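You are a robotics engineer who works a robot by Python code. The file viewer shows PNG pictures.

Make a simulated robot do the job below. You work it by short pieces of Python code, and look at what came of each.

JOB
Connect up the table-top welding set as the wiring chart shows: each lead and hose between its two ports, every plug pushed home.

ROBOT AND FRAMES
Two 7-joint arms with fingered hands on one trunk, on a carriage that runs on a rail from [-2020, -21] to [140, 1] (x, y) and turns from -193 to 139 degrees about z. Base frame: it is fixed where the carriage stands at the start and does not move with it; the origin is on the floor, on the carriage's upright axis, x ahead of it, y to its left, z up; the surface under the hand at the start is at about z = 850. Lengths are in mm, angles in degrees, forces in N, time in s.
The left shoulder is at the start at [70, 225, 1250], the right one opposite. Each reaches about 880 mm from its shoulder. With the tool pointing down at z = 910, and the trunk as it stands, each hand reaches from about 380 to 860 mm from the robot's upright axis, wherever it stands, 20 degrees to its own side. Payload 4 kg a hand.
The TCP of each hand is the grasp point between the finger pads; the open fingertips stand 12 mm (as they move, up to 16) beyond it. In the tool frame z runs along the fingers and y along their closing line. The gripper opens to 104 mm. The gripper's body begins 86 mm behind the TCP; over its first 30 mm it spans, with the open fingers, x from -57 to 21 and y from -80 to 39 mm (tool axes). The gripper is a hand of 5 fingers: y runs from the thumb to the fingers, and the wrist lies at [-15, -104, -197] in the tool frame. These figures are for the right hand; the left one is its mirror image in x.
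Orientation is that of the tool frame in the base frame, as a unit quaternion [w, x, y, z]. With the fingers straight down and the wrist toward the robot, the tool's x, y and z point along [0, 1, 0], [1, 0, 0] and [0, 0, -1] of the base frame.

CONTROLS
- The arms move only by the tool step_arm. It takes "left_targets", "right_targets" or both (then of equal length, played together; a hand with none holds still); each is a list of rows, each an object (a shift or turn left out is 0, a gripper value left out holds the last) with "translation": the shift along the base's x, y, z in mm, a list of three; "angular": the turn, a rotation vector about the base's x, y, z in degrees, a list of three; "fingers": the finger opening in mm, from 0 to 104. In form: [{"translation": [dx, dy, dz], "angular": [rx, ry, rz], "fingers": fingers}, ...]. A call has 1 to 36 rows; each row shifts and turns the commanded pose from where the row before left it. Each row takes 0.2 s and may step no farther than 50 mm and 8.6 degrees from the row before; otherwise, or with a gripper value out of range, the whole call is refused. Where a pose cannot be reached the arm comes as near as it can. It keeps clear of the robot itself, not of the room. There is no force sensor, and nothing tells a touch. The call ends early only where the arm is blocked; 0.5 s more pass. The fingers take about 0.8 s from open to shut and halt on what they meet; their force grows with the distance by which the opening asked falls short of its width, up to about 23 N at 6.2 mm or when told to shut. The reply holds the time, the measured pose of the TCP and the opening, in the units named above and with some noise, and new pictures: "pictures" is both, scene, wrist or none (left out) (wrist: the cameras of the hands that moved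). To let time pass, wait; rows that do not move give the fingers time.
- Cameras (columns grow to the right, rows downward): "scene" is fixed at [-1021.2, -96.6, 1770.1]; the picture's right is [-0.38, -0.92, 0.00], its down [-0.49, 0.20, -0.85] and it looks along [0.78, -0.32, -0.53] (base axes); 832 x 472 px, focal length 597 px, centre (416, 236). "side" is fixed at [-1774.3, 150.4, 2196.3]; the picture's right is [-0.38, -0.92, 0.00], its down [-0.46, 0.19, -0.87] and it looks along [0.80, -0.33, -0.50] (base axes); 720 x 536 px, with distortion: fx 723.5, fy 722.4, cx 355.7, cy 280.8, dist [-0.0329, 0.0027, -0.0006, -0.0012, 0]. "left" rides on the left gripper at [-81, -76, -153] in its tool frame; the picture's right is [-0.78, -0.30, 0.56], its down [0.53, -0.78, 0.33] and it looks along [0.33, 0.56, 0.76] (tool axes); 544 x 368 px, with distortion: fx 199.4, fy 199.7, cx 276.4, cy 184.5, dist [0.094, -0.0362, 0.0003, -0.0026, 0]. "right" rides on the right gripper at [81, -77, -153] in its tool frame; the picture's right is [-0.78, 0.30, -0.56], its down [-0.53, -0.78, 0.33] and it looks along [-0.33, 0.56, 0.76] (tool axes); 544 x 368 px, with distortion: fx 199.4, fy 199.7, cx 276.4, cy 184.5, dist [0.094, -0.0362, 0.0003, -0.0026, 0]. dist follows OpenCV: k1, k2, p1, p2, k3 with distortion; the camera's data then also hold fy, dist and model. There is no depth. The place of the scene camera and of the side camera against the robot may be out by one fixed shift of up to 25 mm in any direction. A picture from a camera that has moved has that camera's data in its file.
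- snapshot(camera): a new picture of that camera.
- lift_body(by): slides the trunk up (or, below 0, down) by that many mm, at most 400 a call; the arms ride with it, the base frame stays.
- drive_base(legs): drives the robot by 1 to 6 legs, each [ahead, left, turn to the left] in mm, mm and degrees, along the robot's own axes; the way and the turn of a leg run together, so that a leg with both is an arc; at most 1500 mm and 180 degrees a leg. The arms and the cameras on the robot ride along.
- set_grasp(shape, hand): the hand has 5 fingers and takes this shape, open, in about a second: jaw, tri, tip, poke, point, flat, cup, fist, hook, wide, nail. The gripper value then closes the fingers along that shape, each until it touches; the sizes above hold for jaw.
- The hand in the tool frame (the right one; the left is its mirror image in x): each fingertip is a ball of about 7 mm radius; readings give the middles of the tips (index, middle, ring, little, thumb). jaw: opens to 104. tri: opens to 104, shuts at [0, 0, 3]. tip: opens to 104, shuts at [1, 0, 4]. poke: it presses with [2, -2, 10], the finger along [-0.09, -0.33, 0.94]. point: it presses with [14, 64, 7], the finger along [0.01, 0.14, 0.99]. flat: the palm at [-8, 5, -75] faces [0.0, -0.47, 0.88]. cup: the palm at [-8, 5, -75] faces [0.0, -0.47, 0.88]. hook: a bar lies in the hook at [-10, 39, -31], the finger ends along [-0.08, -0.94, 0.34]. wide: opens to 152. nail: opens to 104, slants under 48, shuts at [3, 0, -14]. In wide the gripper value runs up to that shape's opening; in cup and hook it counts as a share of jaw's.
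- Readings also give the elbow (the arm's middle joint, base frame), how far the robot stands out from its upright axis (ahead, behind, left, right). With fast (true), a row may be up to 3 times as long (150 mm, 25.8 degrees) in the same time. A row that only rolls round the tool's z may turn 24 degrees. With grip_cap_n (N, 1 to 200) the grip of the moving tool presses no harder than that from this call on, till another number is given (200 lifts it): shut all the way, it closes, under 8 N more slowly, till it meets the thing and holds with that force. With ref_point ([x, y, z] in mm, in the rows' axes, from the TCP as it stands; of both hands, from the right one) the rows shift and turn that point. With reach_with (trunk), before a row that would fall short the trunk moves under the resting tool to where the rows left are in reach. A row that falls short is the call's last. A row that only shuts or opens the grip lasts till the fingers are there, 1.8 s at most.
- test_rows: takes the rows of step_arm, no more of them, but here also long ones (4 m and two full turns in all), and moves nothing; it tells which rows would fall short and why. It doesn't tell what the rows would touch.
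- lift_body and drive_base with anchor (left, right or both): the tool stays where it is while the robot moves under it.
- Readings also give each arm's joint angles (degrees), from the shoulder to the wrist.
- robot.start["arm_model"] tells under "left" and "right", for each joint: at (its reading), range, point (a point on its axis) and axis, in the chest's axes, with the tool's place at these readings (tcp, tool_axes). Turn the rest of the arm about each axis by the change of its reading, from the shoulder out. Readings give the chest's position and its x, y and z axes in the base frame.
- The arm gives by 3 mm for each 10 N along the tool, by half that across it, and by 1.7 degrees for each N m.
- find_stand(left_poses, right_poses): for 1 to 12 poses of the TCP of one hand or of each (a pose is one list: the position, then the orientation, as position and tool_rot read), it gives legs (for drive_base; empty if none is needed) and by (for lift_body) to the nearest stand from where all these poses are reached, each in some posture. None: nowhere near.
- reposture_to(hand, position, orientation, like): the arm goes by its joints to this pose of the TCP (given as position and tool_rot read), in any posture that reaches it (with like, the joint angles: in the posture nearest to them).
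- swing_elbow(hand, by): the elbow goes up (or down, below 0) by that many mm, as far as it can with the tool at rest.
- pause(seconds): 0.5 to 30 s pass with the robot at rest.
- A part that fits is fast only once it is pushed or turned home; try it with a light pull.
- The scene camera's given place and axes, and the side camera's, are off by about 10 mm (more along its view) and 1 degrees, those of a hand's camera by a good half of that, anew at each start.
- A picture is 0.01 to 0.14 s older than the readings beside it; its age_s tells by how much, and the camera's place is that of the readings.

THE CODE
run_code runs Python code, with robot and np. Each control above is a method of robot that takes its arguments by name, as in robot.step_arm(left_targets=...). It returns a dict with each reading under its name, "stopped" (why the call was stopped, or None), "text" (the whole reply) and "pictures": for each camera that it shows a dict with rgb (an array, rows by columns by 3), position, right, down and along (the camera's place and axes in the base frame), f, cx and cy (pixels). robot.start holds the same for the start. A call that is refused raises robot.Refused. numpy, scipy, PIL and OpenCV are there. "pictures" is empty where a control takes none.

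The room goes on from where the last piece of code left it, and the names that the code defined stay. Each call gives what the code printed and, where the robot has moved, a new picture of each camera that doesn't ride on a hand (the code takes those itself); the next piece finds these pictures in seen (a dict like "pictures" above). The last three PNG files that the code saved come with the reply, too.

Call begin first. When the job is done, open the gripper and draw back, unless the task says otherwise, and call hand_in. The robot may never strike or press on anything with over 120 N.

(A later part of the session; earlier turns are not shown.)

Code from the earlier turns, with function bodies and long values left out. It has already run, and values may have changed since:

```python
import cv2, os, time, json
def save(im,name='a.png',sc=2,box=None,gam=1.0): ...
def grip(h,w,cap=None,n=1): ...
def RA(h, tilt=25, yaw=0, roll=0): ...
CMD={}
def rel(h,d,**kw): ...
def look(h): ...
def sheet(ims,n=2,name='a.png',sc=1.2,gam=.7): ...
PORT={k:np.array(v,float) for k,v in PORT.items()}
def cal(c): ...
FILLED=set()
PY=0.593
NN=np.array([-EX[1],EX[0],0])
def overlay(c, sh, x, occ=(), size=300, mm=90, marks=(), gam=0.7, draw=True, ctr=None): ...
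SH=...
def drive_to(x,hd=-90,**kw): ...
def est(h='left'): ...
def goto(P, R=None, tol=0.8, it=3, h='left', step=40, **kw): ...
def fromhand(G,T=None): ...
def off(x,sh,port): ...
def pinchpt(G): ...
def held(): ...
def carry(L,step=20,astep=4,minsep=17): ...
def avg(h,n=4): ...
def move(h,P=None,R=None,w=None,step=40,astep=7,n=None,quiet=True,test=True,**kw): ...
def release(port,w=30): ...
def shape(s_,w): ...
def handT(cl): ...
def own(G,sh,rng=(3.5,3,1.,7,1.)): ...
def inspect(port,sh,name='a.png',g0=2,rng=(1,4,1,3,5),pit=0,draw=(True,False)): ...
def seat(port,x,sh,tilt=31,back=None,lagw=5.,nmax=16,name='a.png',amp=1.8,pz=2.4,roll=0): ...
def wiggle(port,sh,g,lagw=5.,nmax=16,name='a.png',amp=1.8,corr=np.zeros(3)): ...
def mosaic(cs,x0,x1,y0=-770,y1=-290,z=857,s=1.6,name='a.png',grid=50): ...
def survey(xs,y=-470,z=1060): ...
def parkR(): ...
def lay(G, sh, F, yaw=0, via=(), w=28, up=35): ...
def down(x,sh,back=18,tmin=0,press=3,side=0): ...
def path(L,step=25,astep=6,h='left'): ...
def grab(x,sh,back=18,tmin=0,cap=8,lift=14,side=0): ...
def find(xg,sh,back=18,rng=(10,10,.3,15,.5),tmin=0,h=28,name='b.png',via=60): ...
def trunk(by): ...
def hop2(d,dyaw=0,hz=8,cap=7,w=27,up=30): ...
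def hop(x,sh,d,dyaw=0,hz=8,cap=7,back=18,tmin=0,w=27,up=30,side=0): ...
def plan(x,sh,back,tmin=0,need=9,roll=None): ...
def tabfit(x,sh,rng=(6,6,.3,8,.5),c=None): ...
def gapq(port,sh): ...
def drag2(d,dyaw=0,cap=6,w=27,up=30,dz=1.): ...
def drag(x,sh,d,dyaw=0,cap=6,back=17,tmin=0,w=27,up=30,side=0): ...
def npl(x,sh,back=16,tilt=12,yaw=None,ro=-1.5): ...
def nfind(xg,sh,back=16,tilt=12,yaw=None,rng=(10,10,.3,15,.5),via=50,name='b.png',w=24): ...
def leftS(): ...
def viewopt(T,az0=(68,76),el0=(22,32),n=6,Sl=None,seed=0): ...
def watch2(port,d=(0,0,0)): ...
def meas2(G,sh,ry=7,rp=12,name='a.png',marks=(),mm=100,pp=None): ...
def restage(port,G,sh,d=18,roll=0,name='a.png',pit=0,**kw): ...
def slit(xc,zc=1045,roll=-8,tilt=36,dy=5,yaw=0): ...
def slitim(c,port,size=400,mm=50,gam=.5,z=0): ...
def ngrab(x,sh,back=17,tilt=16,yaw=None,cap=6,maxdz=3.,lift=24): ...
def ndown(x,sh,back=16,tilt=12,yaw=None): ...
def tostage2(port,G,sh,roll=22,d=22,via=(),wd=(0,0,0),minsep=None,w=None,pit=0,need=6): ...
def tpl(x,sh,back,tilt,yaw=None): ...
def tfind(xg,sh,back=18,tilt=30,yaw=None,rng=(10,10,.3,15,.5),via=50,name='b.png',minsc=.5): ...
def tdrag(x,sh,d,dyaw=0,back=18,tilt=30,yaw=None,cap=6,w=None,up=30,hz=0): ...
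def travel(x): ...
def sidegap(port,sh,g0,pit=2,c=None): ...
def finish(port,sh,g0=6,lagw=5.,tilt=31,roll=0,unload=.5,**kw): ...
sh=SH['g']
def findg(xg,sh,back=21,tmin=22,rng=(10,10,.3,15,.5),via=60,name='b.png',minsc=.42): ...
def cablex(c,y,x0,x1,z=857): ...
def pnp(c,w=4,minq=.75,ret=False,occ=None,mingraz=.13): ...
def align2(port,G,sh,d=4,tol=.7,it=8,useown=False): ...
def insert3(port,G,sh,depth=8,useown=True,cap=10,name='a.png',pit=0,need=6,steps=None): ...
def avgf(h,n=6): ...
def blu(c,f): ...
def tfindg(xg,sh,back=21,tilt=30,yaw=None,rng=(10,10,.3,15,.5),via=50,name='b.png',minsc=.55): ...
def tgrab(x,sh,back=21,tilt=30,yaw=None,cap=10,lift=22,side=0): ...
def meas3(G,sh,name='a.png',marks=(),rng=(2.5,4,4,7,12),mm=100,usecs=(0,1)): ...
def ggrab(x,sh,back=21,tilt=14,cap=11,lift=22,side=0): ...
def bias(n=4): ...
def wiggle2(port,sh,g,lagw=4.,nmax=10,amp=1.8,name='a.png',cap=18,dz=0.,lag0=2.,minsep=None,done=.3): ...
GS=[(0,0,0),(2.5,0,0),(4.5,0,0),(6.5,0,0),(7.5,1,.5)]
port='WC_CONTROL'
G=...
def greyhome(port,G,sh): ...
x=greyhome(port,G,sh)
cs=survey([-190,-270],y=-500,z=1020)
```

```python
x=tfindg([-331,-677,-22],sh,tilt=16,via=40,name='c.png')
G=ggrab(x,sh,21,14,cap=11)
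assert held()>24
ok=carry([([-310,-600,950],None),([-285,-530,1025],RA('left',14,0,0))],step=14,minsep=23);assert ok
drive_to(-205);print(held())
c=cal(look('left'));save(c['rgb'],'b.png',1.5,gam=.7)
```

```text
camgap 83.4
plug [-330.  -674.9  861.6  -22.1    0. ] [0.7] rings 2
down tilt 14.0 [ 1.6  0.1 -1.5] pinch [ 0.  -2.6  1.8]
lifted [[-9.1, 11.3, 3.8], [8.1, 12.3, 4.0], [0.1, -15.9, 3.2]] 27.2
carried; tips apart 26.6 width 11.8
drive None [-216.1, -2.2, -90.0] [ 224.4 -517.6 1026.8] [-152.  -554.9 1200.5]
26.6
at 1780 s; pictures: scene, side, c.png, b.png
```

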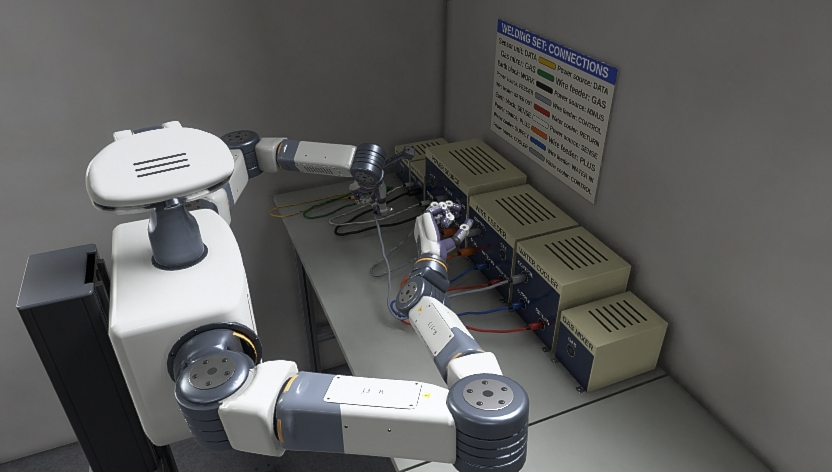

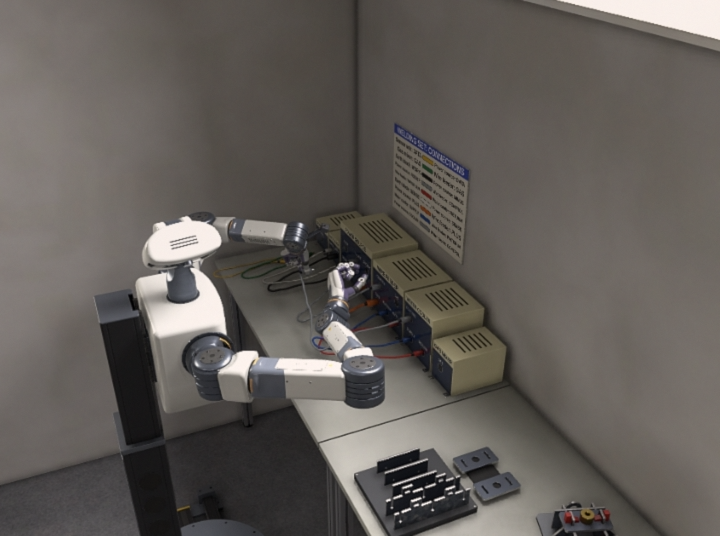

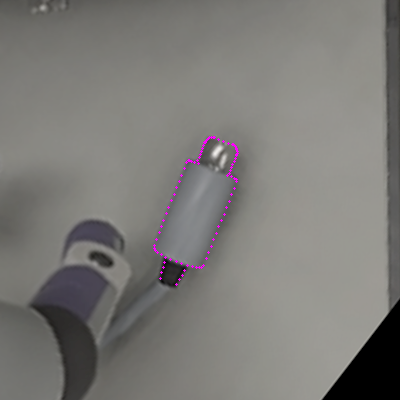

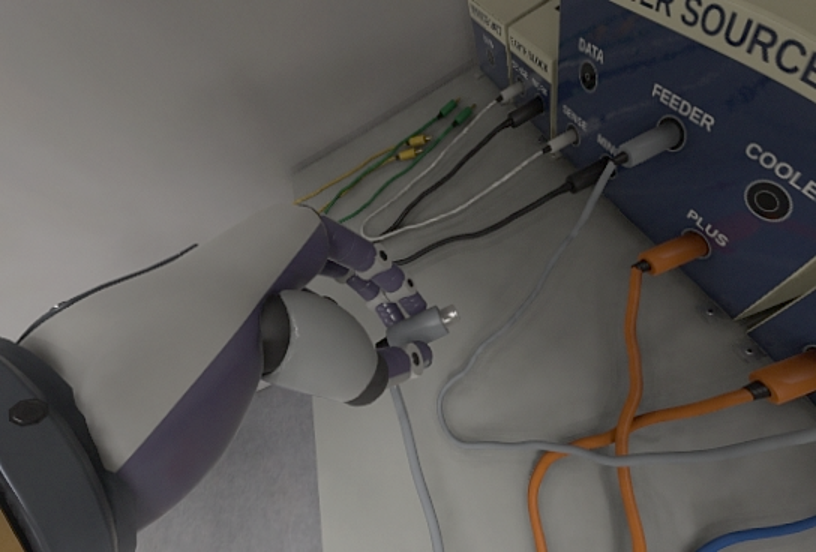

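```python
port='PS_COOLER'
G,x=tostage2(port,G,sh,roll=4,d=24,minsep=23,via=[([228,-600,1000],None)])
if max(abs(x[3]-PY),abs(x[4]))>2.5: G,x=restage(port,G,sh,22,name='b.png')
```

```text
gaps [np.float64(54.3), np.float64(30.3), np.float64(22.3), np.float64(19.8)]
carried; tips apart 27.0 width 12.5
off [-0.4 25.6 -1.6 -1.3 -2.7] [0.7 0.6] pinch [ 0.  -1.7  3.4] [-0.96, -0.01, 0.29] [None, 1] 27.4
gaps [np.float64(55.3), np.float64(33.3), np.float64(24.3)] tilt 16.6
off [-1.3 21.3  1.  -0.3  0.4] [0.7 0.7] pinch [ 0.  -2.5  2.5] [-0.96, -0.02, 0.28] [None, 1] 27.4
at 1788 s; pictures: scene, side, a.png, b.png
```

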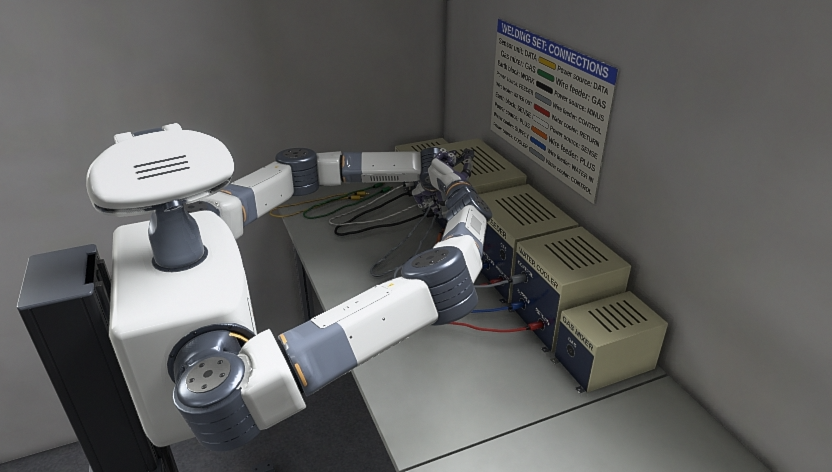

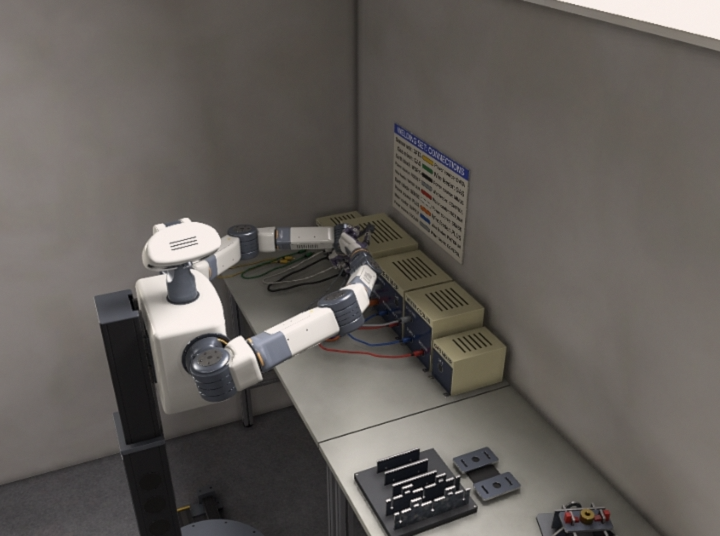

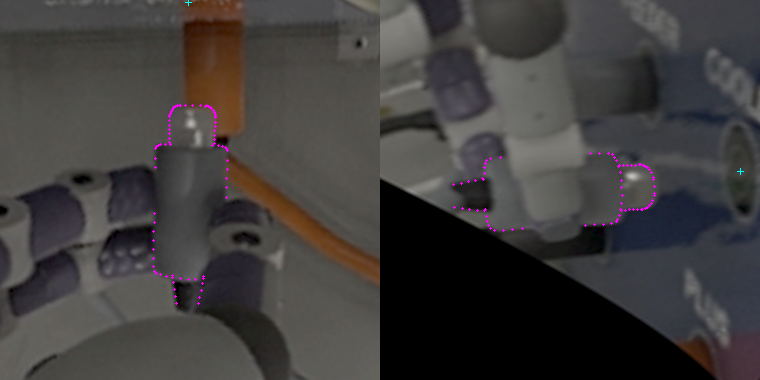

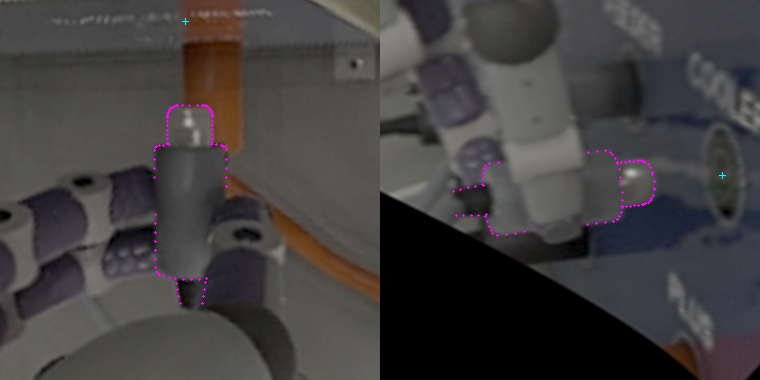

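```python
x=greyhome(port,G,sh)
```

```text
off [ 0.9  9.1 -0.9  0.1 -2. ] by readings [0.8 8.8 0.7] [0.6] [None, 1] 27.7
 off [ 0.2  3.6 -2.4  0.  -4.9] by readings [0.3 3.3 1.3] [0.7] [None, 1] 27.7
 off [-1.3  5.6 -0.7  0.1 -4.9] by readings [-1.2  5.5  2.4] [0.7] [None, 1] 27.7
 off [ 0.3  3.6  1.8  0.1 -2.5] by readings [0.2 2.6 3.8] [0.6] [None, 1] 27.7
 off [ 0.6  3.6 -1.3  0.1 -3.8] by readings [0.6 4.  1.4] [0.6] [None, 1] 27.7
 off [-0.6  3.7 -0.4  0.1 -3.9] by readings [-0.6  2.3  2.8] [0.7] [None, 1] 27.7
  in -1.6 lag 1.6 apart 27.3;  in -0.6 lag 3.1 apart 27.3;  in -0.5 lag 5.0 apart 27.6;
(np.float64(-0.47979769815755), np.float64(4.97979769815755))
9.800000000000004 -3.5 0.5646525025367737
Traceback (most recent call last):
  File "code195", line 1, in <module>
    x=greyhome(port,G,sh)
  File "code191", line 4, in greyhome
    assert g<8.5 and held()>23
           ^^^^^^^^^^^^^^^^^^^
AssertionError
at 1794 s; pictures: scene, side, c.png
```

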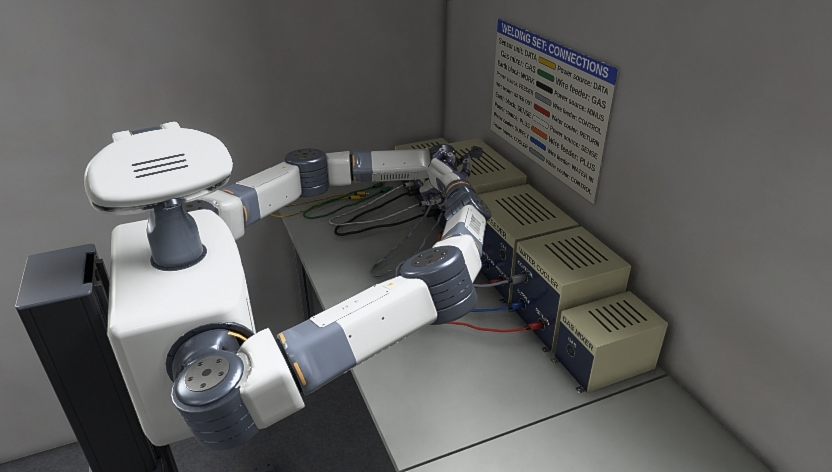

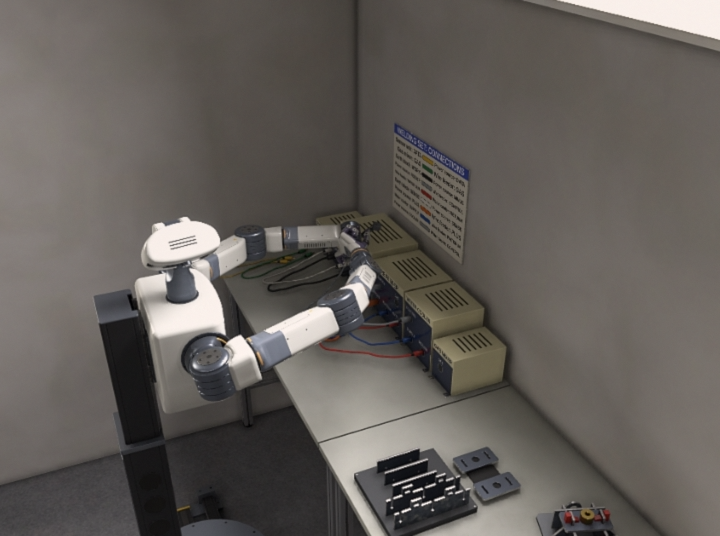

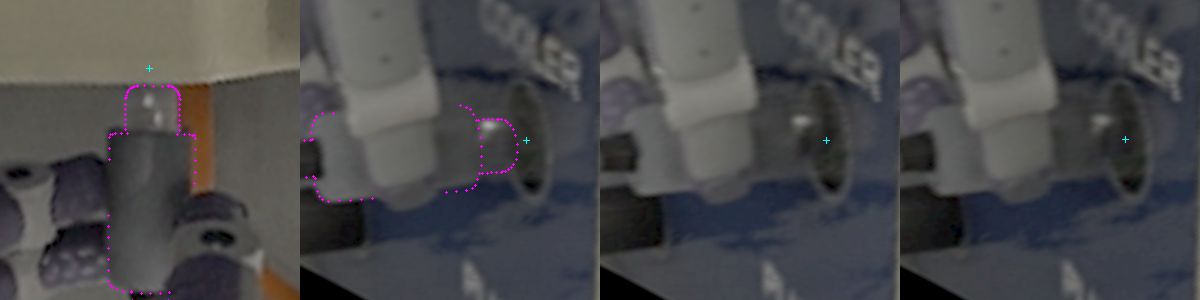

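```python
rel('left',NN*6,test=False,step=3);rel('left',[0.3,0,-2.6],test=False,step=3)
def vw(port,sh,size=260): return overlay(pnp(avg('right',3)),sh,np.r_[PORT[port],0,0],(),size,66,[PORT[port]],draw=False,ctr=PORT[port]+NN*18,gam=.55)
t=[vw(port,sh)];x0=fromhand(G,handT(cal(look('left'))));print(off(x0,sh,port));c0=CMD['left'][0].copy();p0=est();d0=off(x0,sh,port)[1]
for s_ in(1,3.5,5.5,7):
    move('left',c0-NN*(d0+s_),test=False,step=3);adv=(p0-est())@NN;lag=d0+s_-adv;print(' in',round(adv-d0,1),'lag',round(lag,1),round(held(),1));t.append(vw(port,sh))
    if lag>3.5: break
sheet(t,5,'a.png',1,gam=1)
g,x,c,q=sidegap(port,sh,6,1);print(g,x[4],q)
```

```text
[ 0.1  1.3 -0.7  0.1  0.2]
 in 0.7 lag 0.3 27.5
 in 1.7 lag 1.8 27.5
 in 2.5 lag 3.0 26.6
 in 6.2 lag 0.8 26.9
9.800000000000004 1.0 0.5388903021812439
at 1798 s; pictures: scene, side, a.png
```

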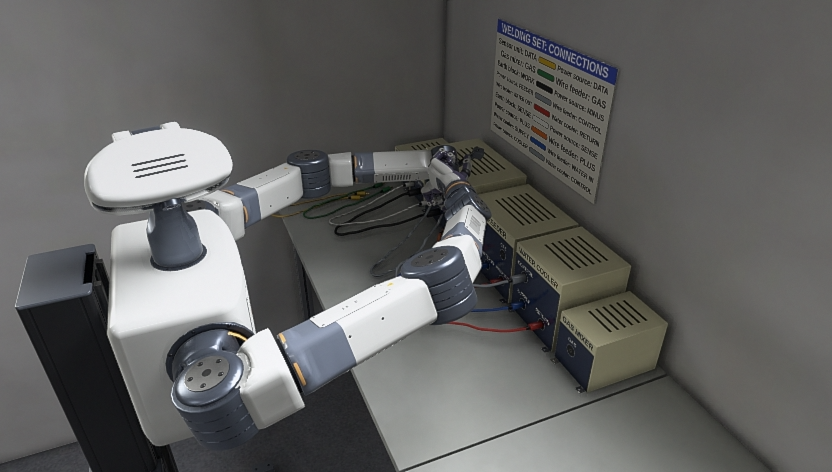

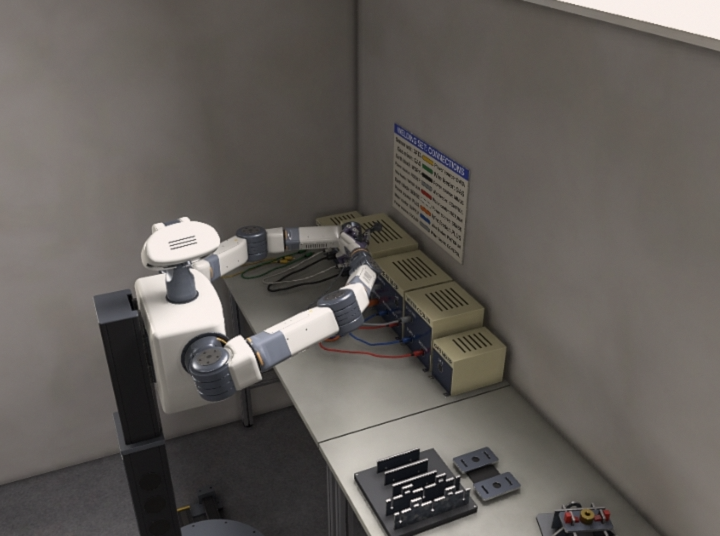

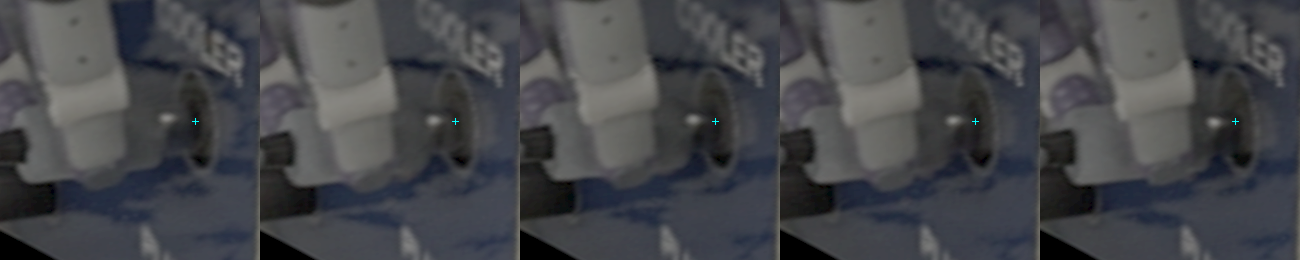

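```python
def hl(port,sh):
    im=vw(port,sh,300);g=cv2.GaussianBlur(im.astype(np.float32).mean(2),(0,0),2.);sub=g[108:160,170:235]
    j,i=np.unravel_index(sub.argmax(),sub.shape);return (139.5-(j+108))/4.545-2.1,(225-(i+170))/4.545,im
rel('left',NN*4.5,test=False,step=3);t=[]
for i in range(5):
    dz,dy,im=hl(port,sh);x0=fromhand(G,handT(cal(look('left'))));o=off(x0,sh,port);print('high by',round(dz,1),'back',round(dy,1),'readings',o[:3],round(held(),1));t.append(im)
    if abs(dz)<.6 and abs(o[0])<.9: break
    rel('left',[-o[0]*.6,0,-dz*.7],test=False,step=3)
c0=CMD['left'][0].copy();p0=est()
for s_ in(3,6,8):
    move('left',c0-NN*s_,test=False,step=3);adv=(p0-est())@NN;dz,dy,im=hl(port,sh);print(' adv',round(adv,1),'lag',round(s_-adv,1),'high by',round(dz,1),'back',round(dy,1),round(held(),1));t.append(im)
    if s_-adv>3.5 or (s_>5 and dy>4.6): break
sheet(t,5,'a.png',1,gam=1)
```

```text
high by 4.8 back 12.1 readings [ 0.9 -3.8 -0.7] 26.9
high by -2.2 back -0.2 readings [-0.3 -0.9 -4.4] 26.5
high by -6.4 back 6.4 readings [-0.3 -2.8 -2.9] 26.5
high by -3.3 back 6.4 readings [-0.6 -3.   1.7] 24.9
high by 0.2 back 7.0 readings [ 1.8 -2.8  4.9] 24.9
 adv 3.0 lag -0.0 high by 0.2 back 4.2 25.5
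 adv 4.3 lag 1.7 high by 0.2 back 3.1 25.5
 adv 5.5 lag 2.5 high by 0.7 back 1.8 25.5
at 1805 s; pictures: scene, side, a.png
```

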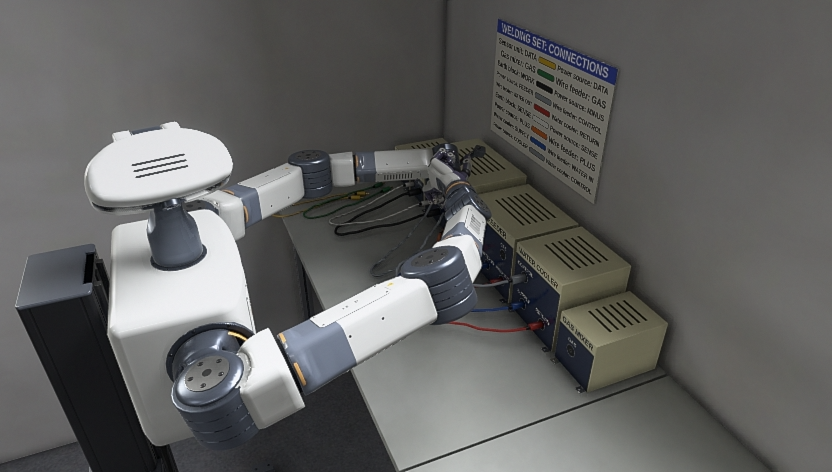

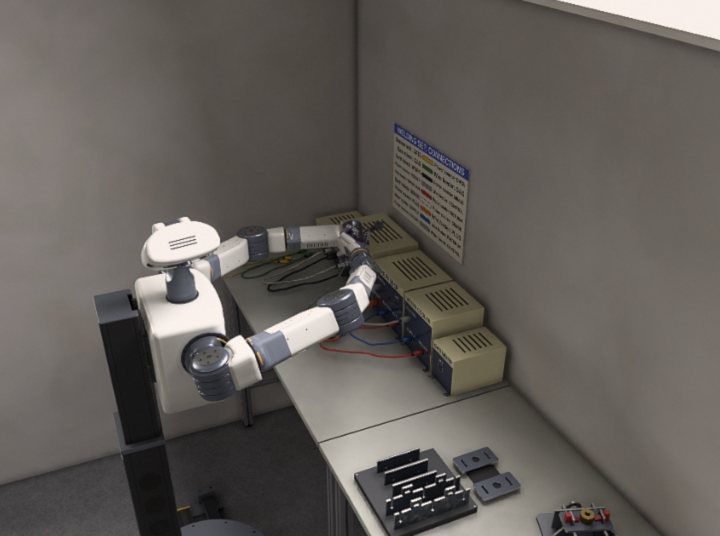

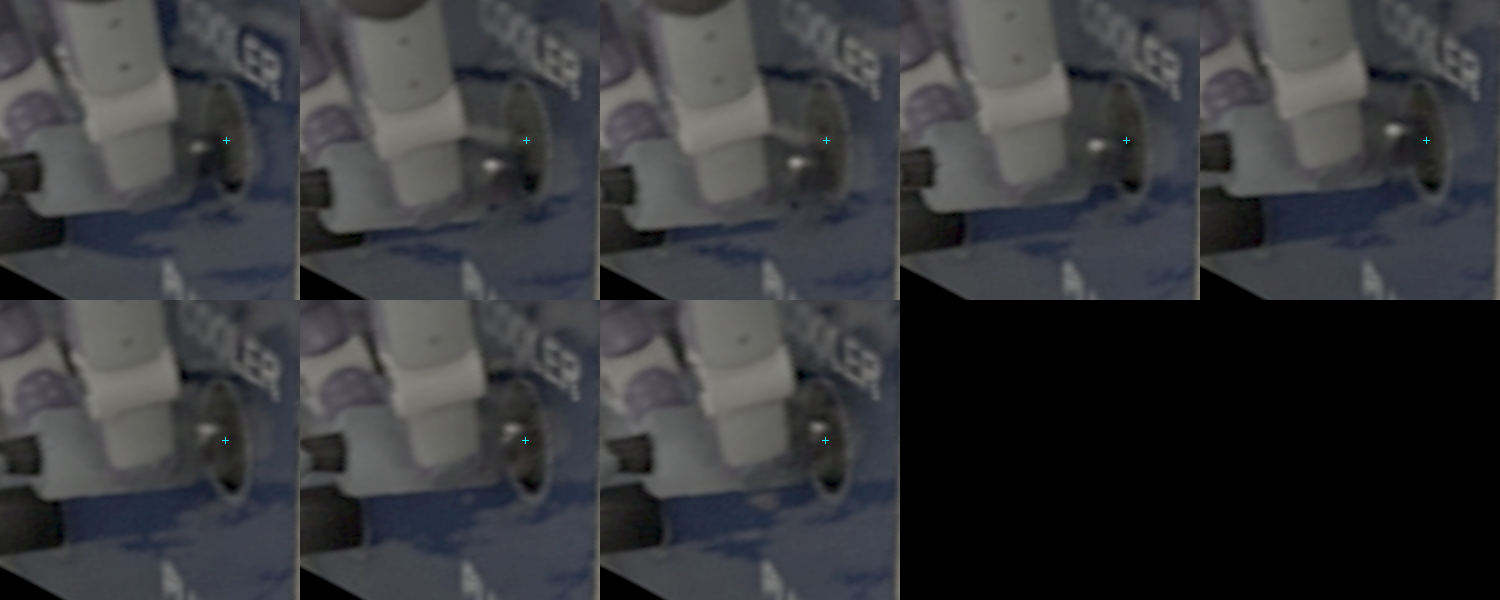

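```python
g,x,c,q=sidegap(port,sh,6,0);print(g,x[4],q)
ok,g=wiggle2(port,sh,g,lagw=4.5,nmax=7,dz=-.8,cap=18,name='b.png',done=3.)
```

```text
6.5 -3.0 0.6087662577629089
gap,pitch,lag,apart [(6.1, -3.0, 2.4, 25.0), (5.1, -4.0, 3.7, 25.0), (7.4, -3.0, 4.3, 23.0), (5.5, 0.0, 3.9, 24.0), (6.3, 0.0, 5.1, 24.0), (5.9, -2.0, 3.5, 24.0), (5.2, -2.0, 2.2, 24.0)] dz -2.8 camgap 16.9
at 1813 s; pictures: scene, side, b.png
```

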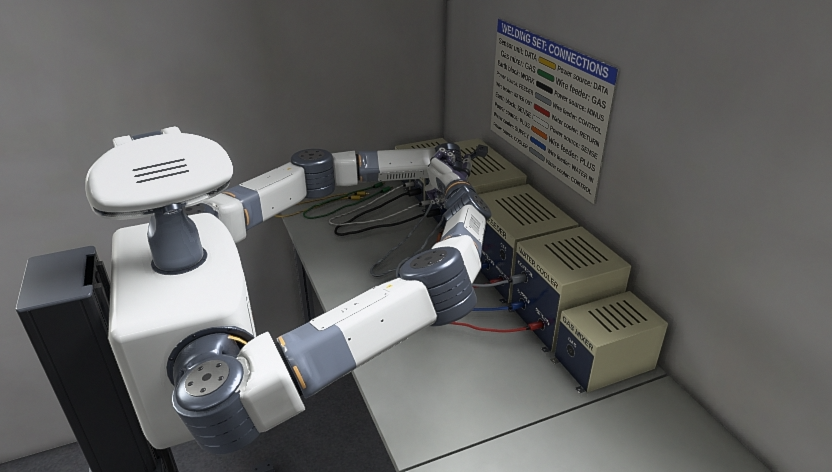

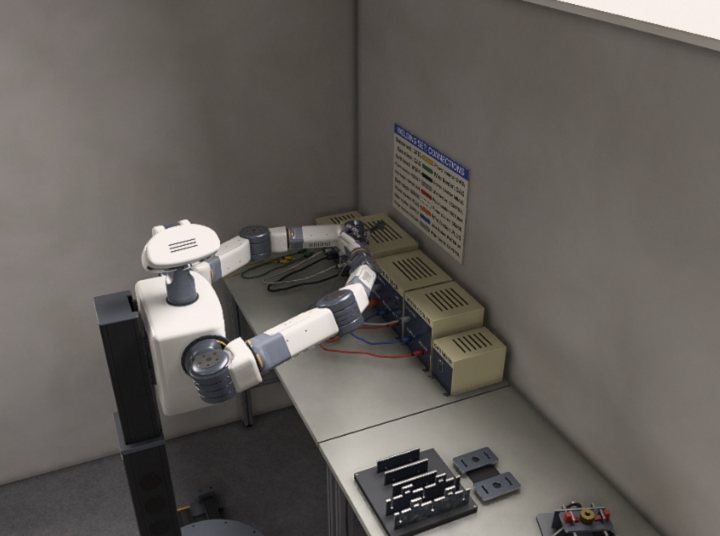

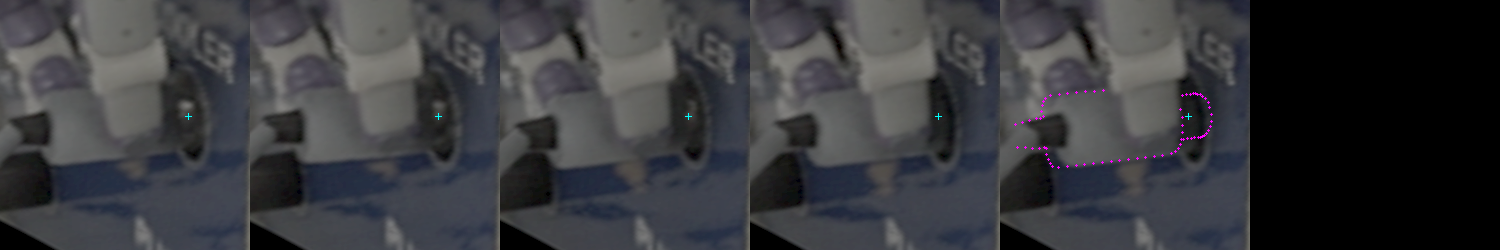

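```python
FILLED.add(port);release(port,33);x=inspect(port,sh,g0=0,name='c.png')
if (x[:3]-PORT[port])@NN>-.9:
    shape('tip',34);ok=seat(port,x,sh,tilt=31,back=22,lagw=5.5,nmax=12,amp=2.4,name='b.png');print('seated',ok)
    release(port,35);x=inspect(port,sh,g0=0)
```

```text
PS_COOLER gap 1.1 off [-0.1  1.1 -0.4] [ 1.4 -0.9] [0.8 0.8]
gap,lag [(-0.8, 1.7), (0.3, 4.1), (0.5, 5.1), (0.0, 5.1), (-0.0, 5.3), (0.5, 6.0), (1.2, 6.3), (-0.3, 5.5), (-0.3, 5.6), (1.0, 0.7)] apart -1.6
seated False
PS_COOLER gap 2.4 off [-1.1  2.4 -0.3] [4.8 5. ] [0.7 0.8]
at 1839 s; pictures: scene, side, c.png, b.png, a.png
```

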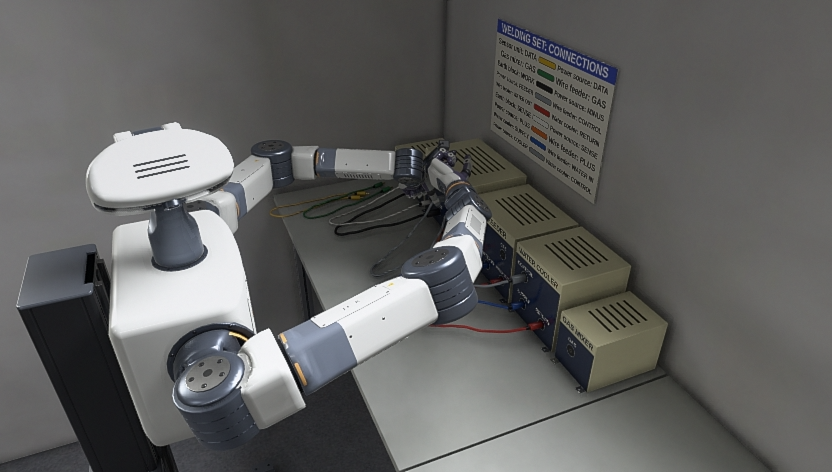

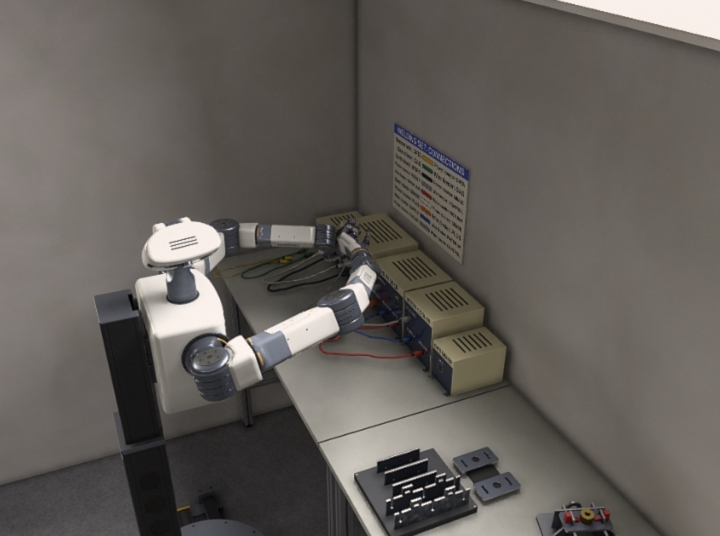

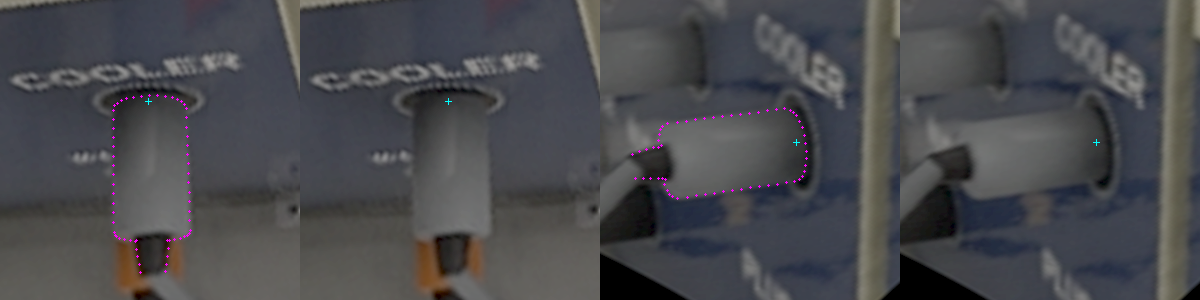

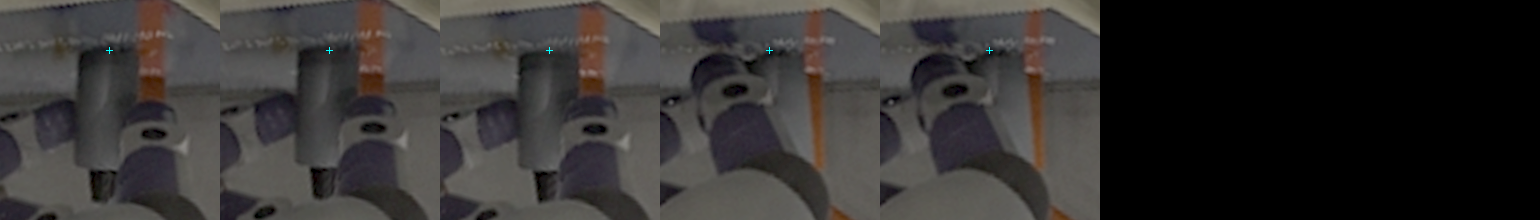

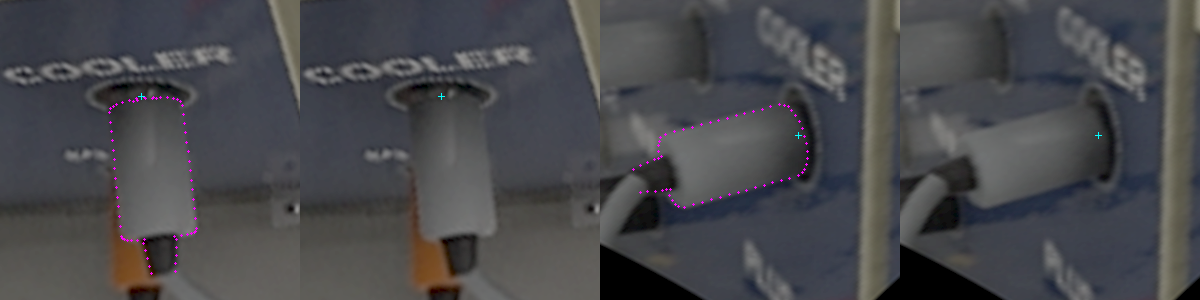

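```python
ok=seat(port,x,sh,tilt=31,back=23,lagw=5.5,nmax=7,amp=1.7,pz=1.8,name='b.png');print('seated',ok)
release(port,35);x=inspect(port,sh,g0=0)
```

```text
gap,lag [(3.5, 2.6), (3.0, 4.2), (0.5, 3.8), (1.0, 4.8), (1.0, 5.6), (1.2, 5.9), (1.0, 5.7)] apart 26.5
seated False
PS_COOLER gap -1.3 off [-0.4 -1.3  0.1] [0.1 0.4] [0.7 0.8]
at 1852 s; pictures: scene, side, b.png, a.png
```

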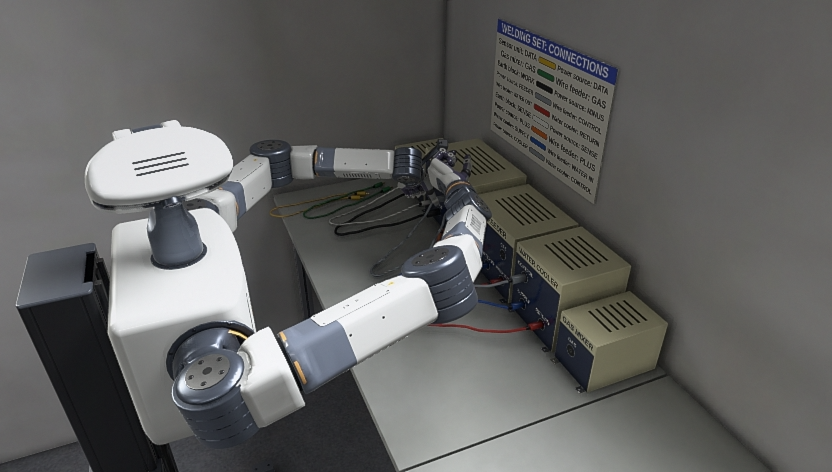

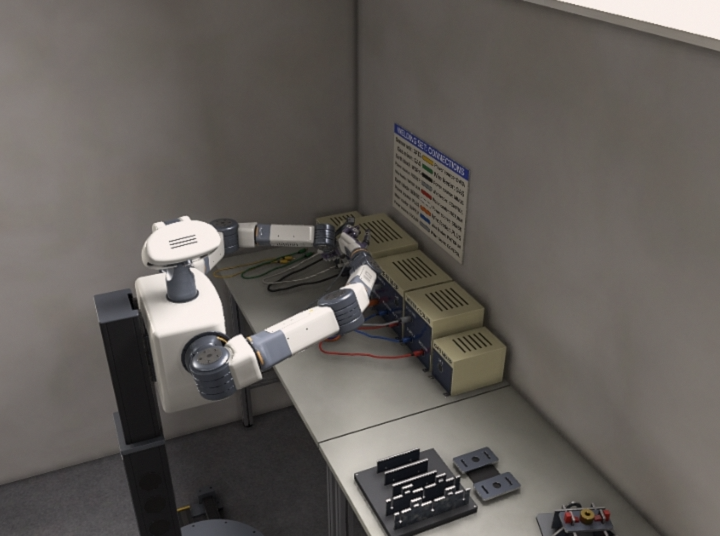

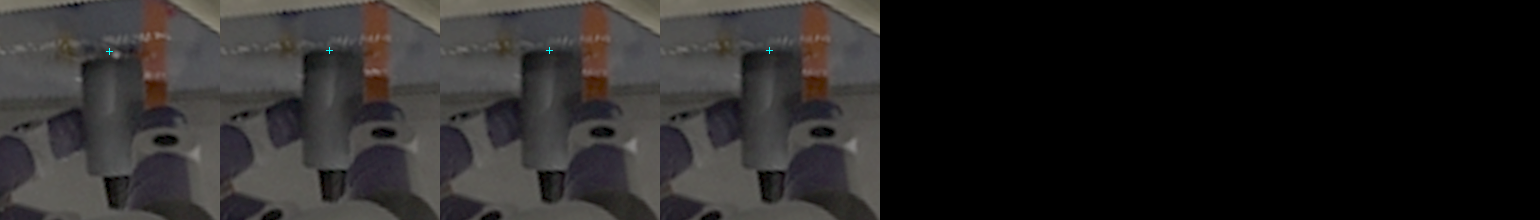

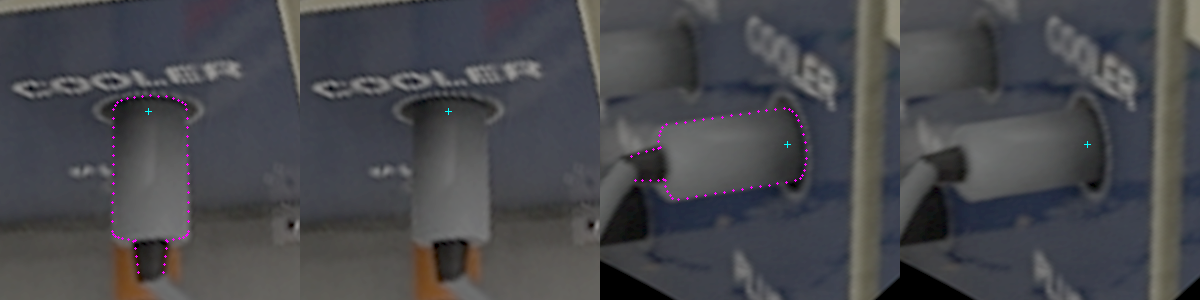

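```python
travel(-220);grip('left',27,cap=200)
csA=survey([100,220],y=-450,z=1100)
travel(130)
csB=survey([460,580,700],y=-470,z=1070)
mosaic(csA+csB,-140,760,s=1.45,y1=-270,name='b.png')
```

```text
None [-154.7 -559.9 1200.2] [95.4, 35.9, -103.4, 120.3, -46.2, -40.2, 53.8] [-626.8, -358.5, 1216.4]
drive None [-225.6, -4.7, -90.1] [ 212.1 -568.5 1079.7] [-162.8 -560.1 1200.4]
drive None [127.3, 1.5, -90.2] [ 547.9 -570.8 1081.5] [ 180.  -556.3 1199.5]
at 1874 s; pictures: scene, side, b.png
```

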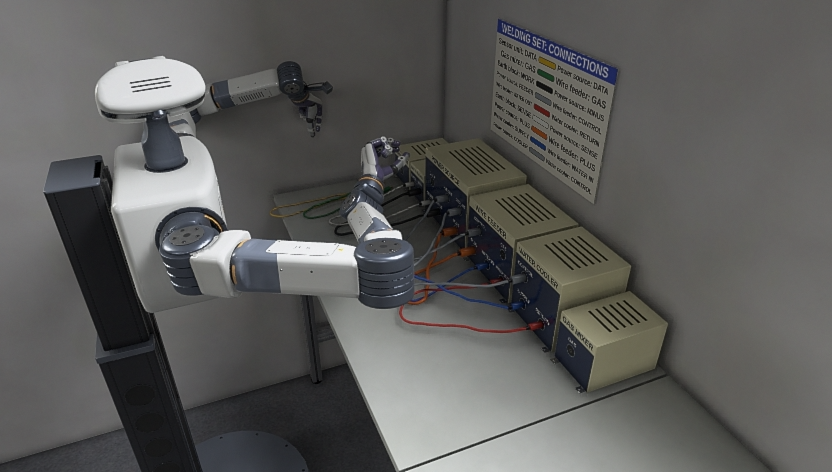

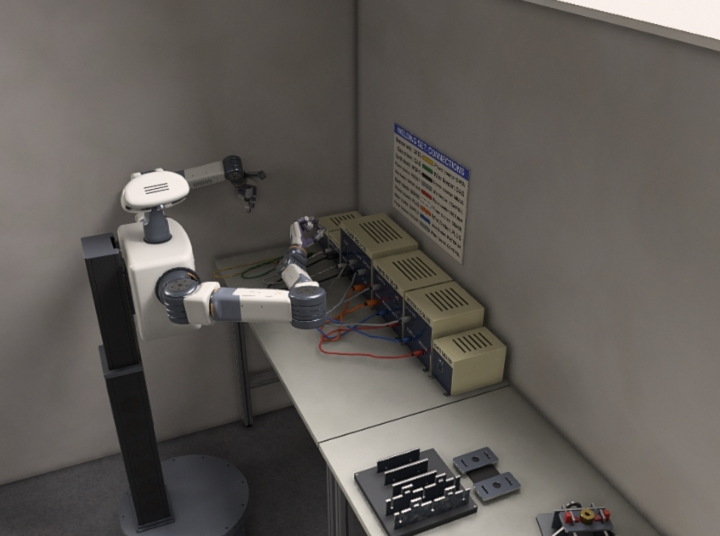

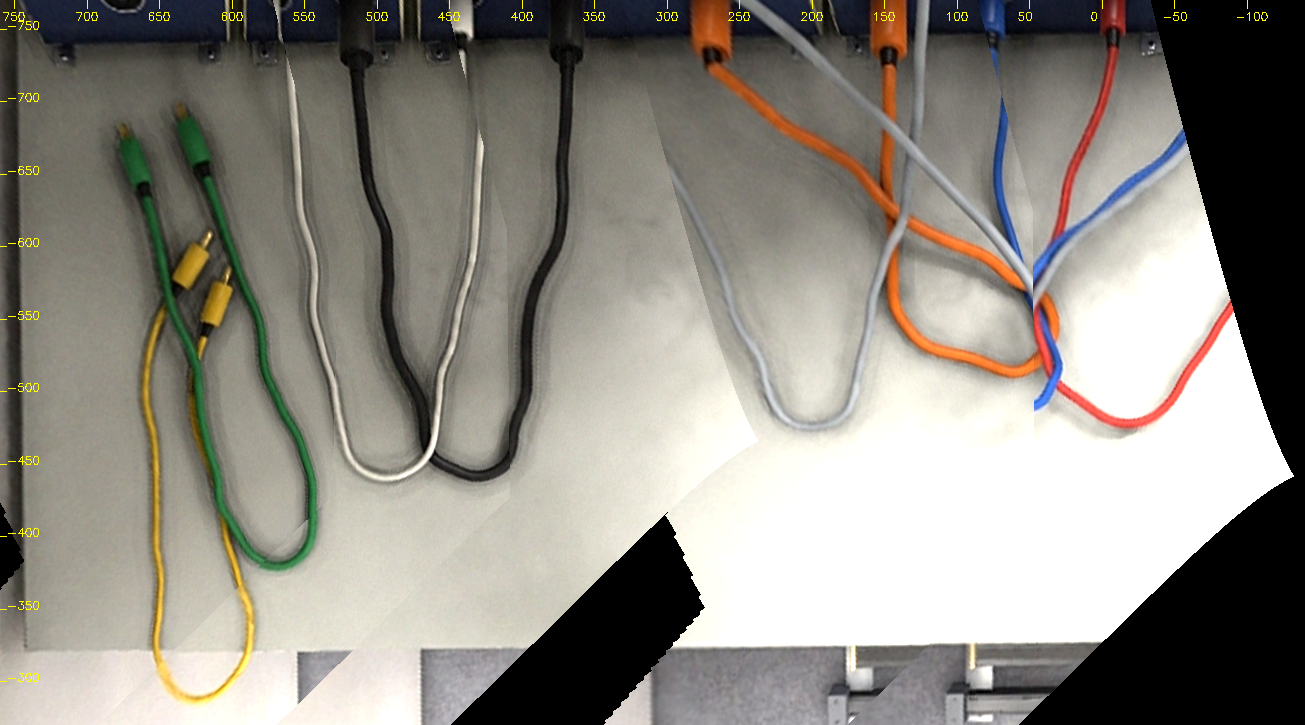

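```python
sh=SH['s'];grip('left',25,cap=200)
x=tfind([633,-686,18],sh,back=17,tilt=12,via=50)
xg=tdrag(x,sh,(-22,12),0,back=17,tilt=12,w=25)
shape('nail',24)
x=nfind(xg,sh,back=20,tilt=10,via=0,rng=(10,10,.3,20,.5),name='a.png')
```

```text
camgap 52.7
plug [ 631.5 -682.5  859.3   21.6   -0. ] [0.9] rings None
down [ 1.5 -0.9 -0. ]
drag: tips apart 25.1 24.9 press -1.3
camgap 44.3
plug [ 609.7 -671.5  859.3   18.6   -0. ] [0.8] rings None
at 1890 s; pictures: scene, side, b.png, a.png
```

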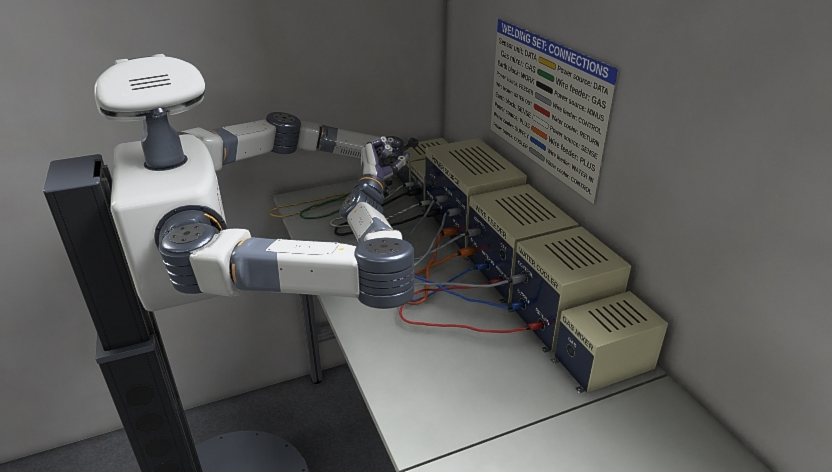

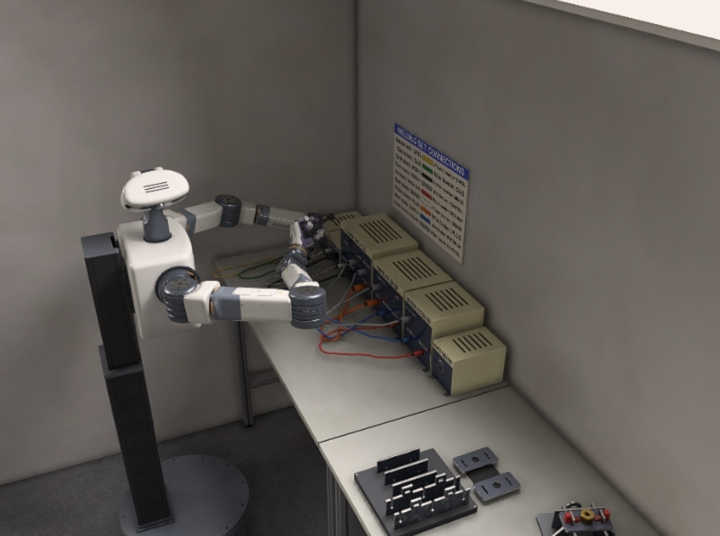

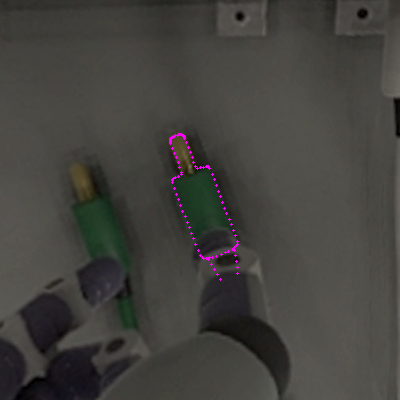

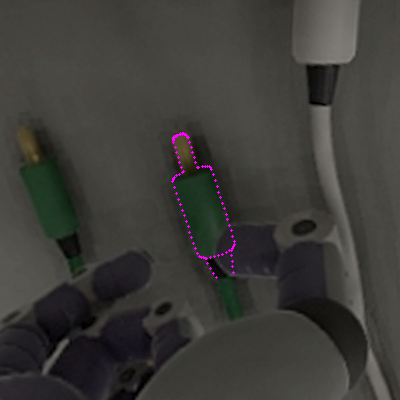

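```python
G=ngrab(x,sh,20,10)
ok=carry([([600,-610,930],None),([580,-520,945],RA('left',10,-5,-1.5))],step=14,minsep=18);assert ok
drive_to(-100);print(held())
def nlay(F,yaw,back,tilt,w=24,up=35):
    P,R=npl(np.array([F[0],F[1],0,yaw,0.]),sh,back,tilt)
    ok=carry([(P+[0,0,25],R)],step=14,minsep=18);assert ok
    goto(P+[0,0,1.5],R,step=8,it=1);grip('left',w,cap=200);rel('left',[0,0,up],step=12)
nlay((325,-490),-10,20,10)
cs=survey([450],y=-420,z=1050)
travel(135)
cs+=survey([570,700],y=-470,z=1070)
mosaic(cs,200,760,s=1.7,y1=-270,name='b.png')
```

```text
z 1.7 lag -0.1; z 0.5 lag 1.2; z -2.0 lag 1.2; z -2.5 lag 3.2;[[-2.1, 19.9, -14.2], [9.3, -3.9, -47.5], [-2.1, -20.1, -15.4]]
pinch [  0.   -0.2 -17. ] [-22.1  -0.  -13. ] [0.6]
lifted [[-2.9, 10.9, -12.9], [9.3, -3.6, -55.2], [-2.6, -13.5, -14.8]] 24.4
carried; tips apart 24.4 width 8.6
drive None [-104.3, -1.1, -90.3] [ 346.  -521.9  945.4] [ -49.6 -559.4 1199.8]
24.8
carried; tips apart 24.8 width 8.6
drive None [138.7, 2.2, -90.7] [ 566.  -570.6 1081.9] [ 196.  -557.1 1198.9]
at 1920 s; pictures: scene, side, b.png
```

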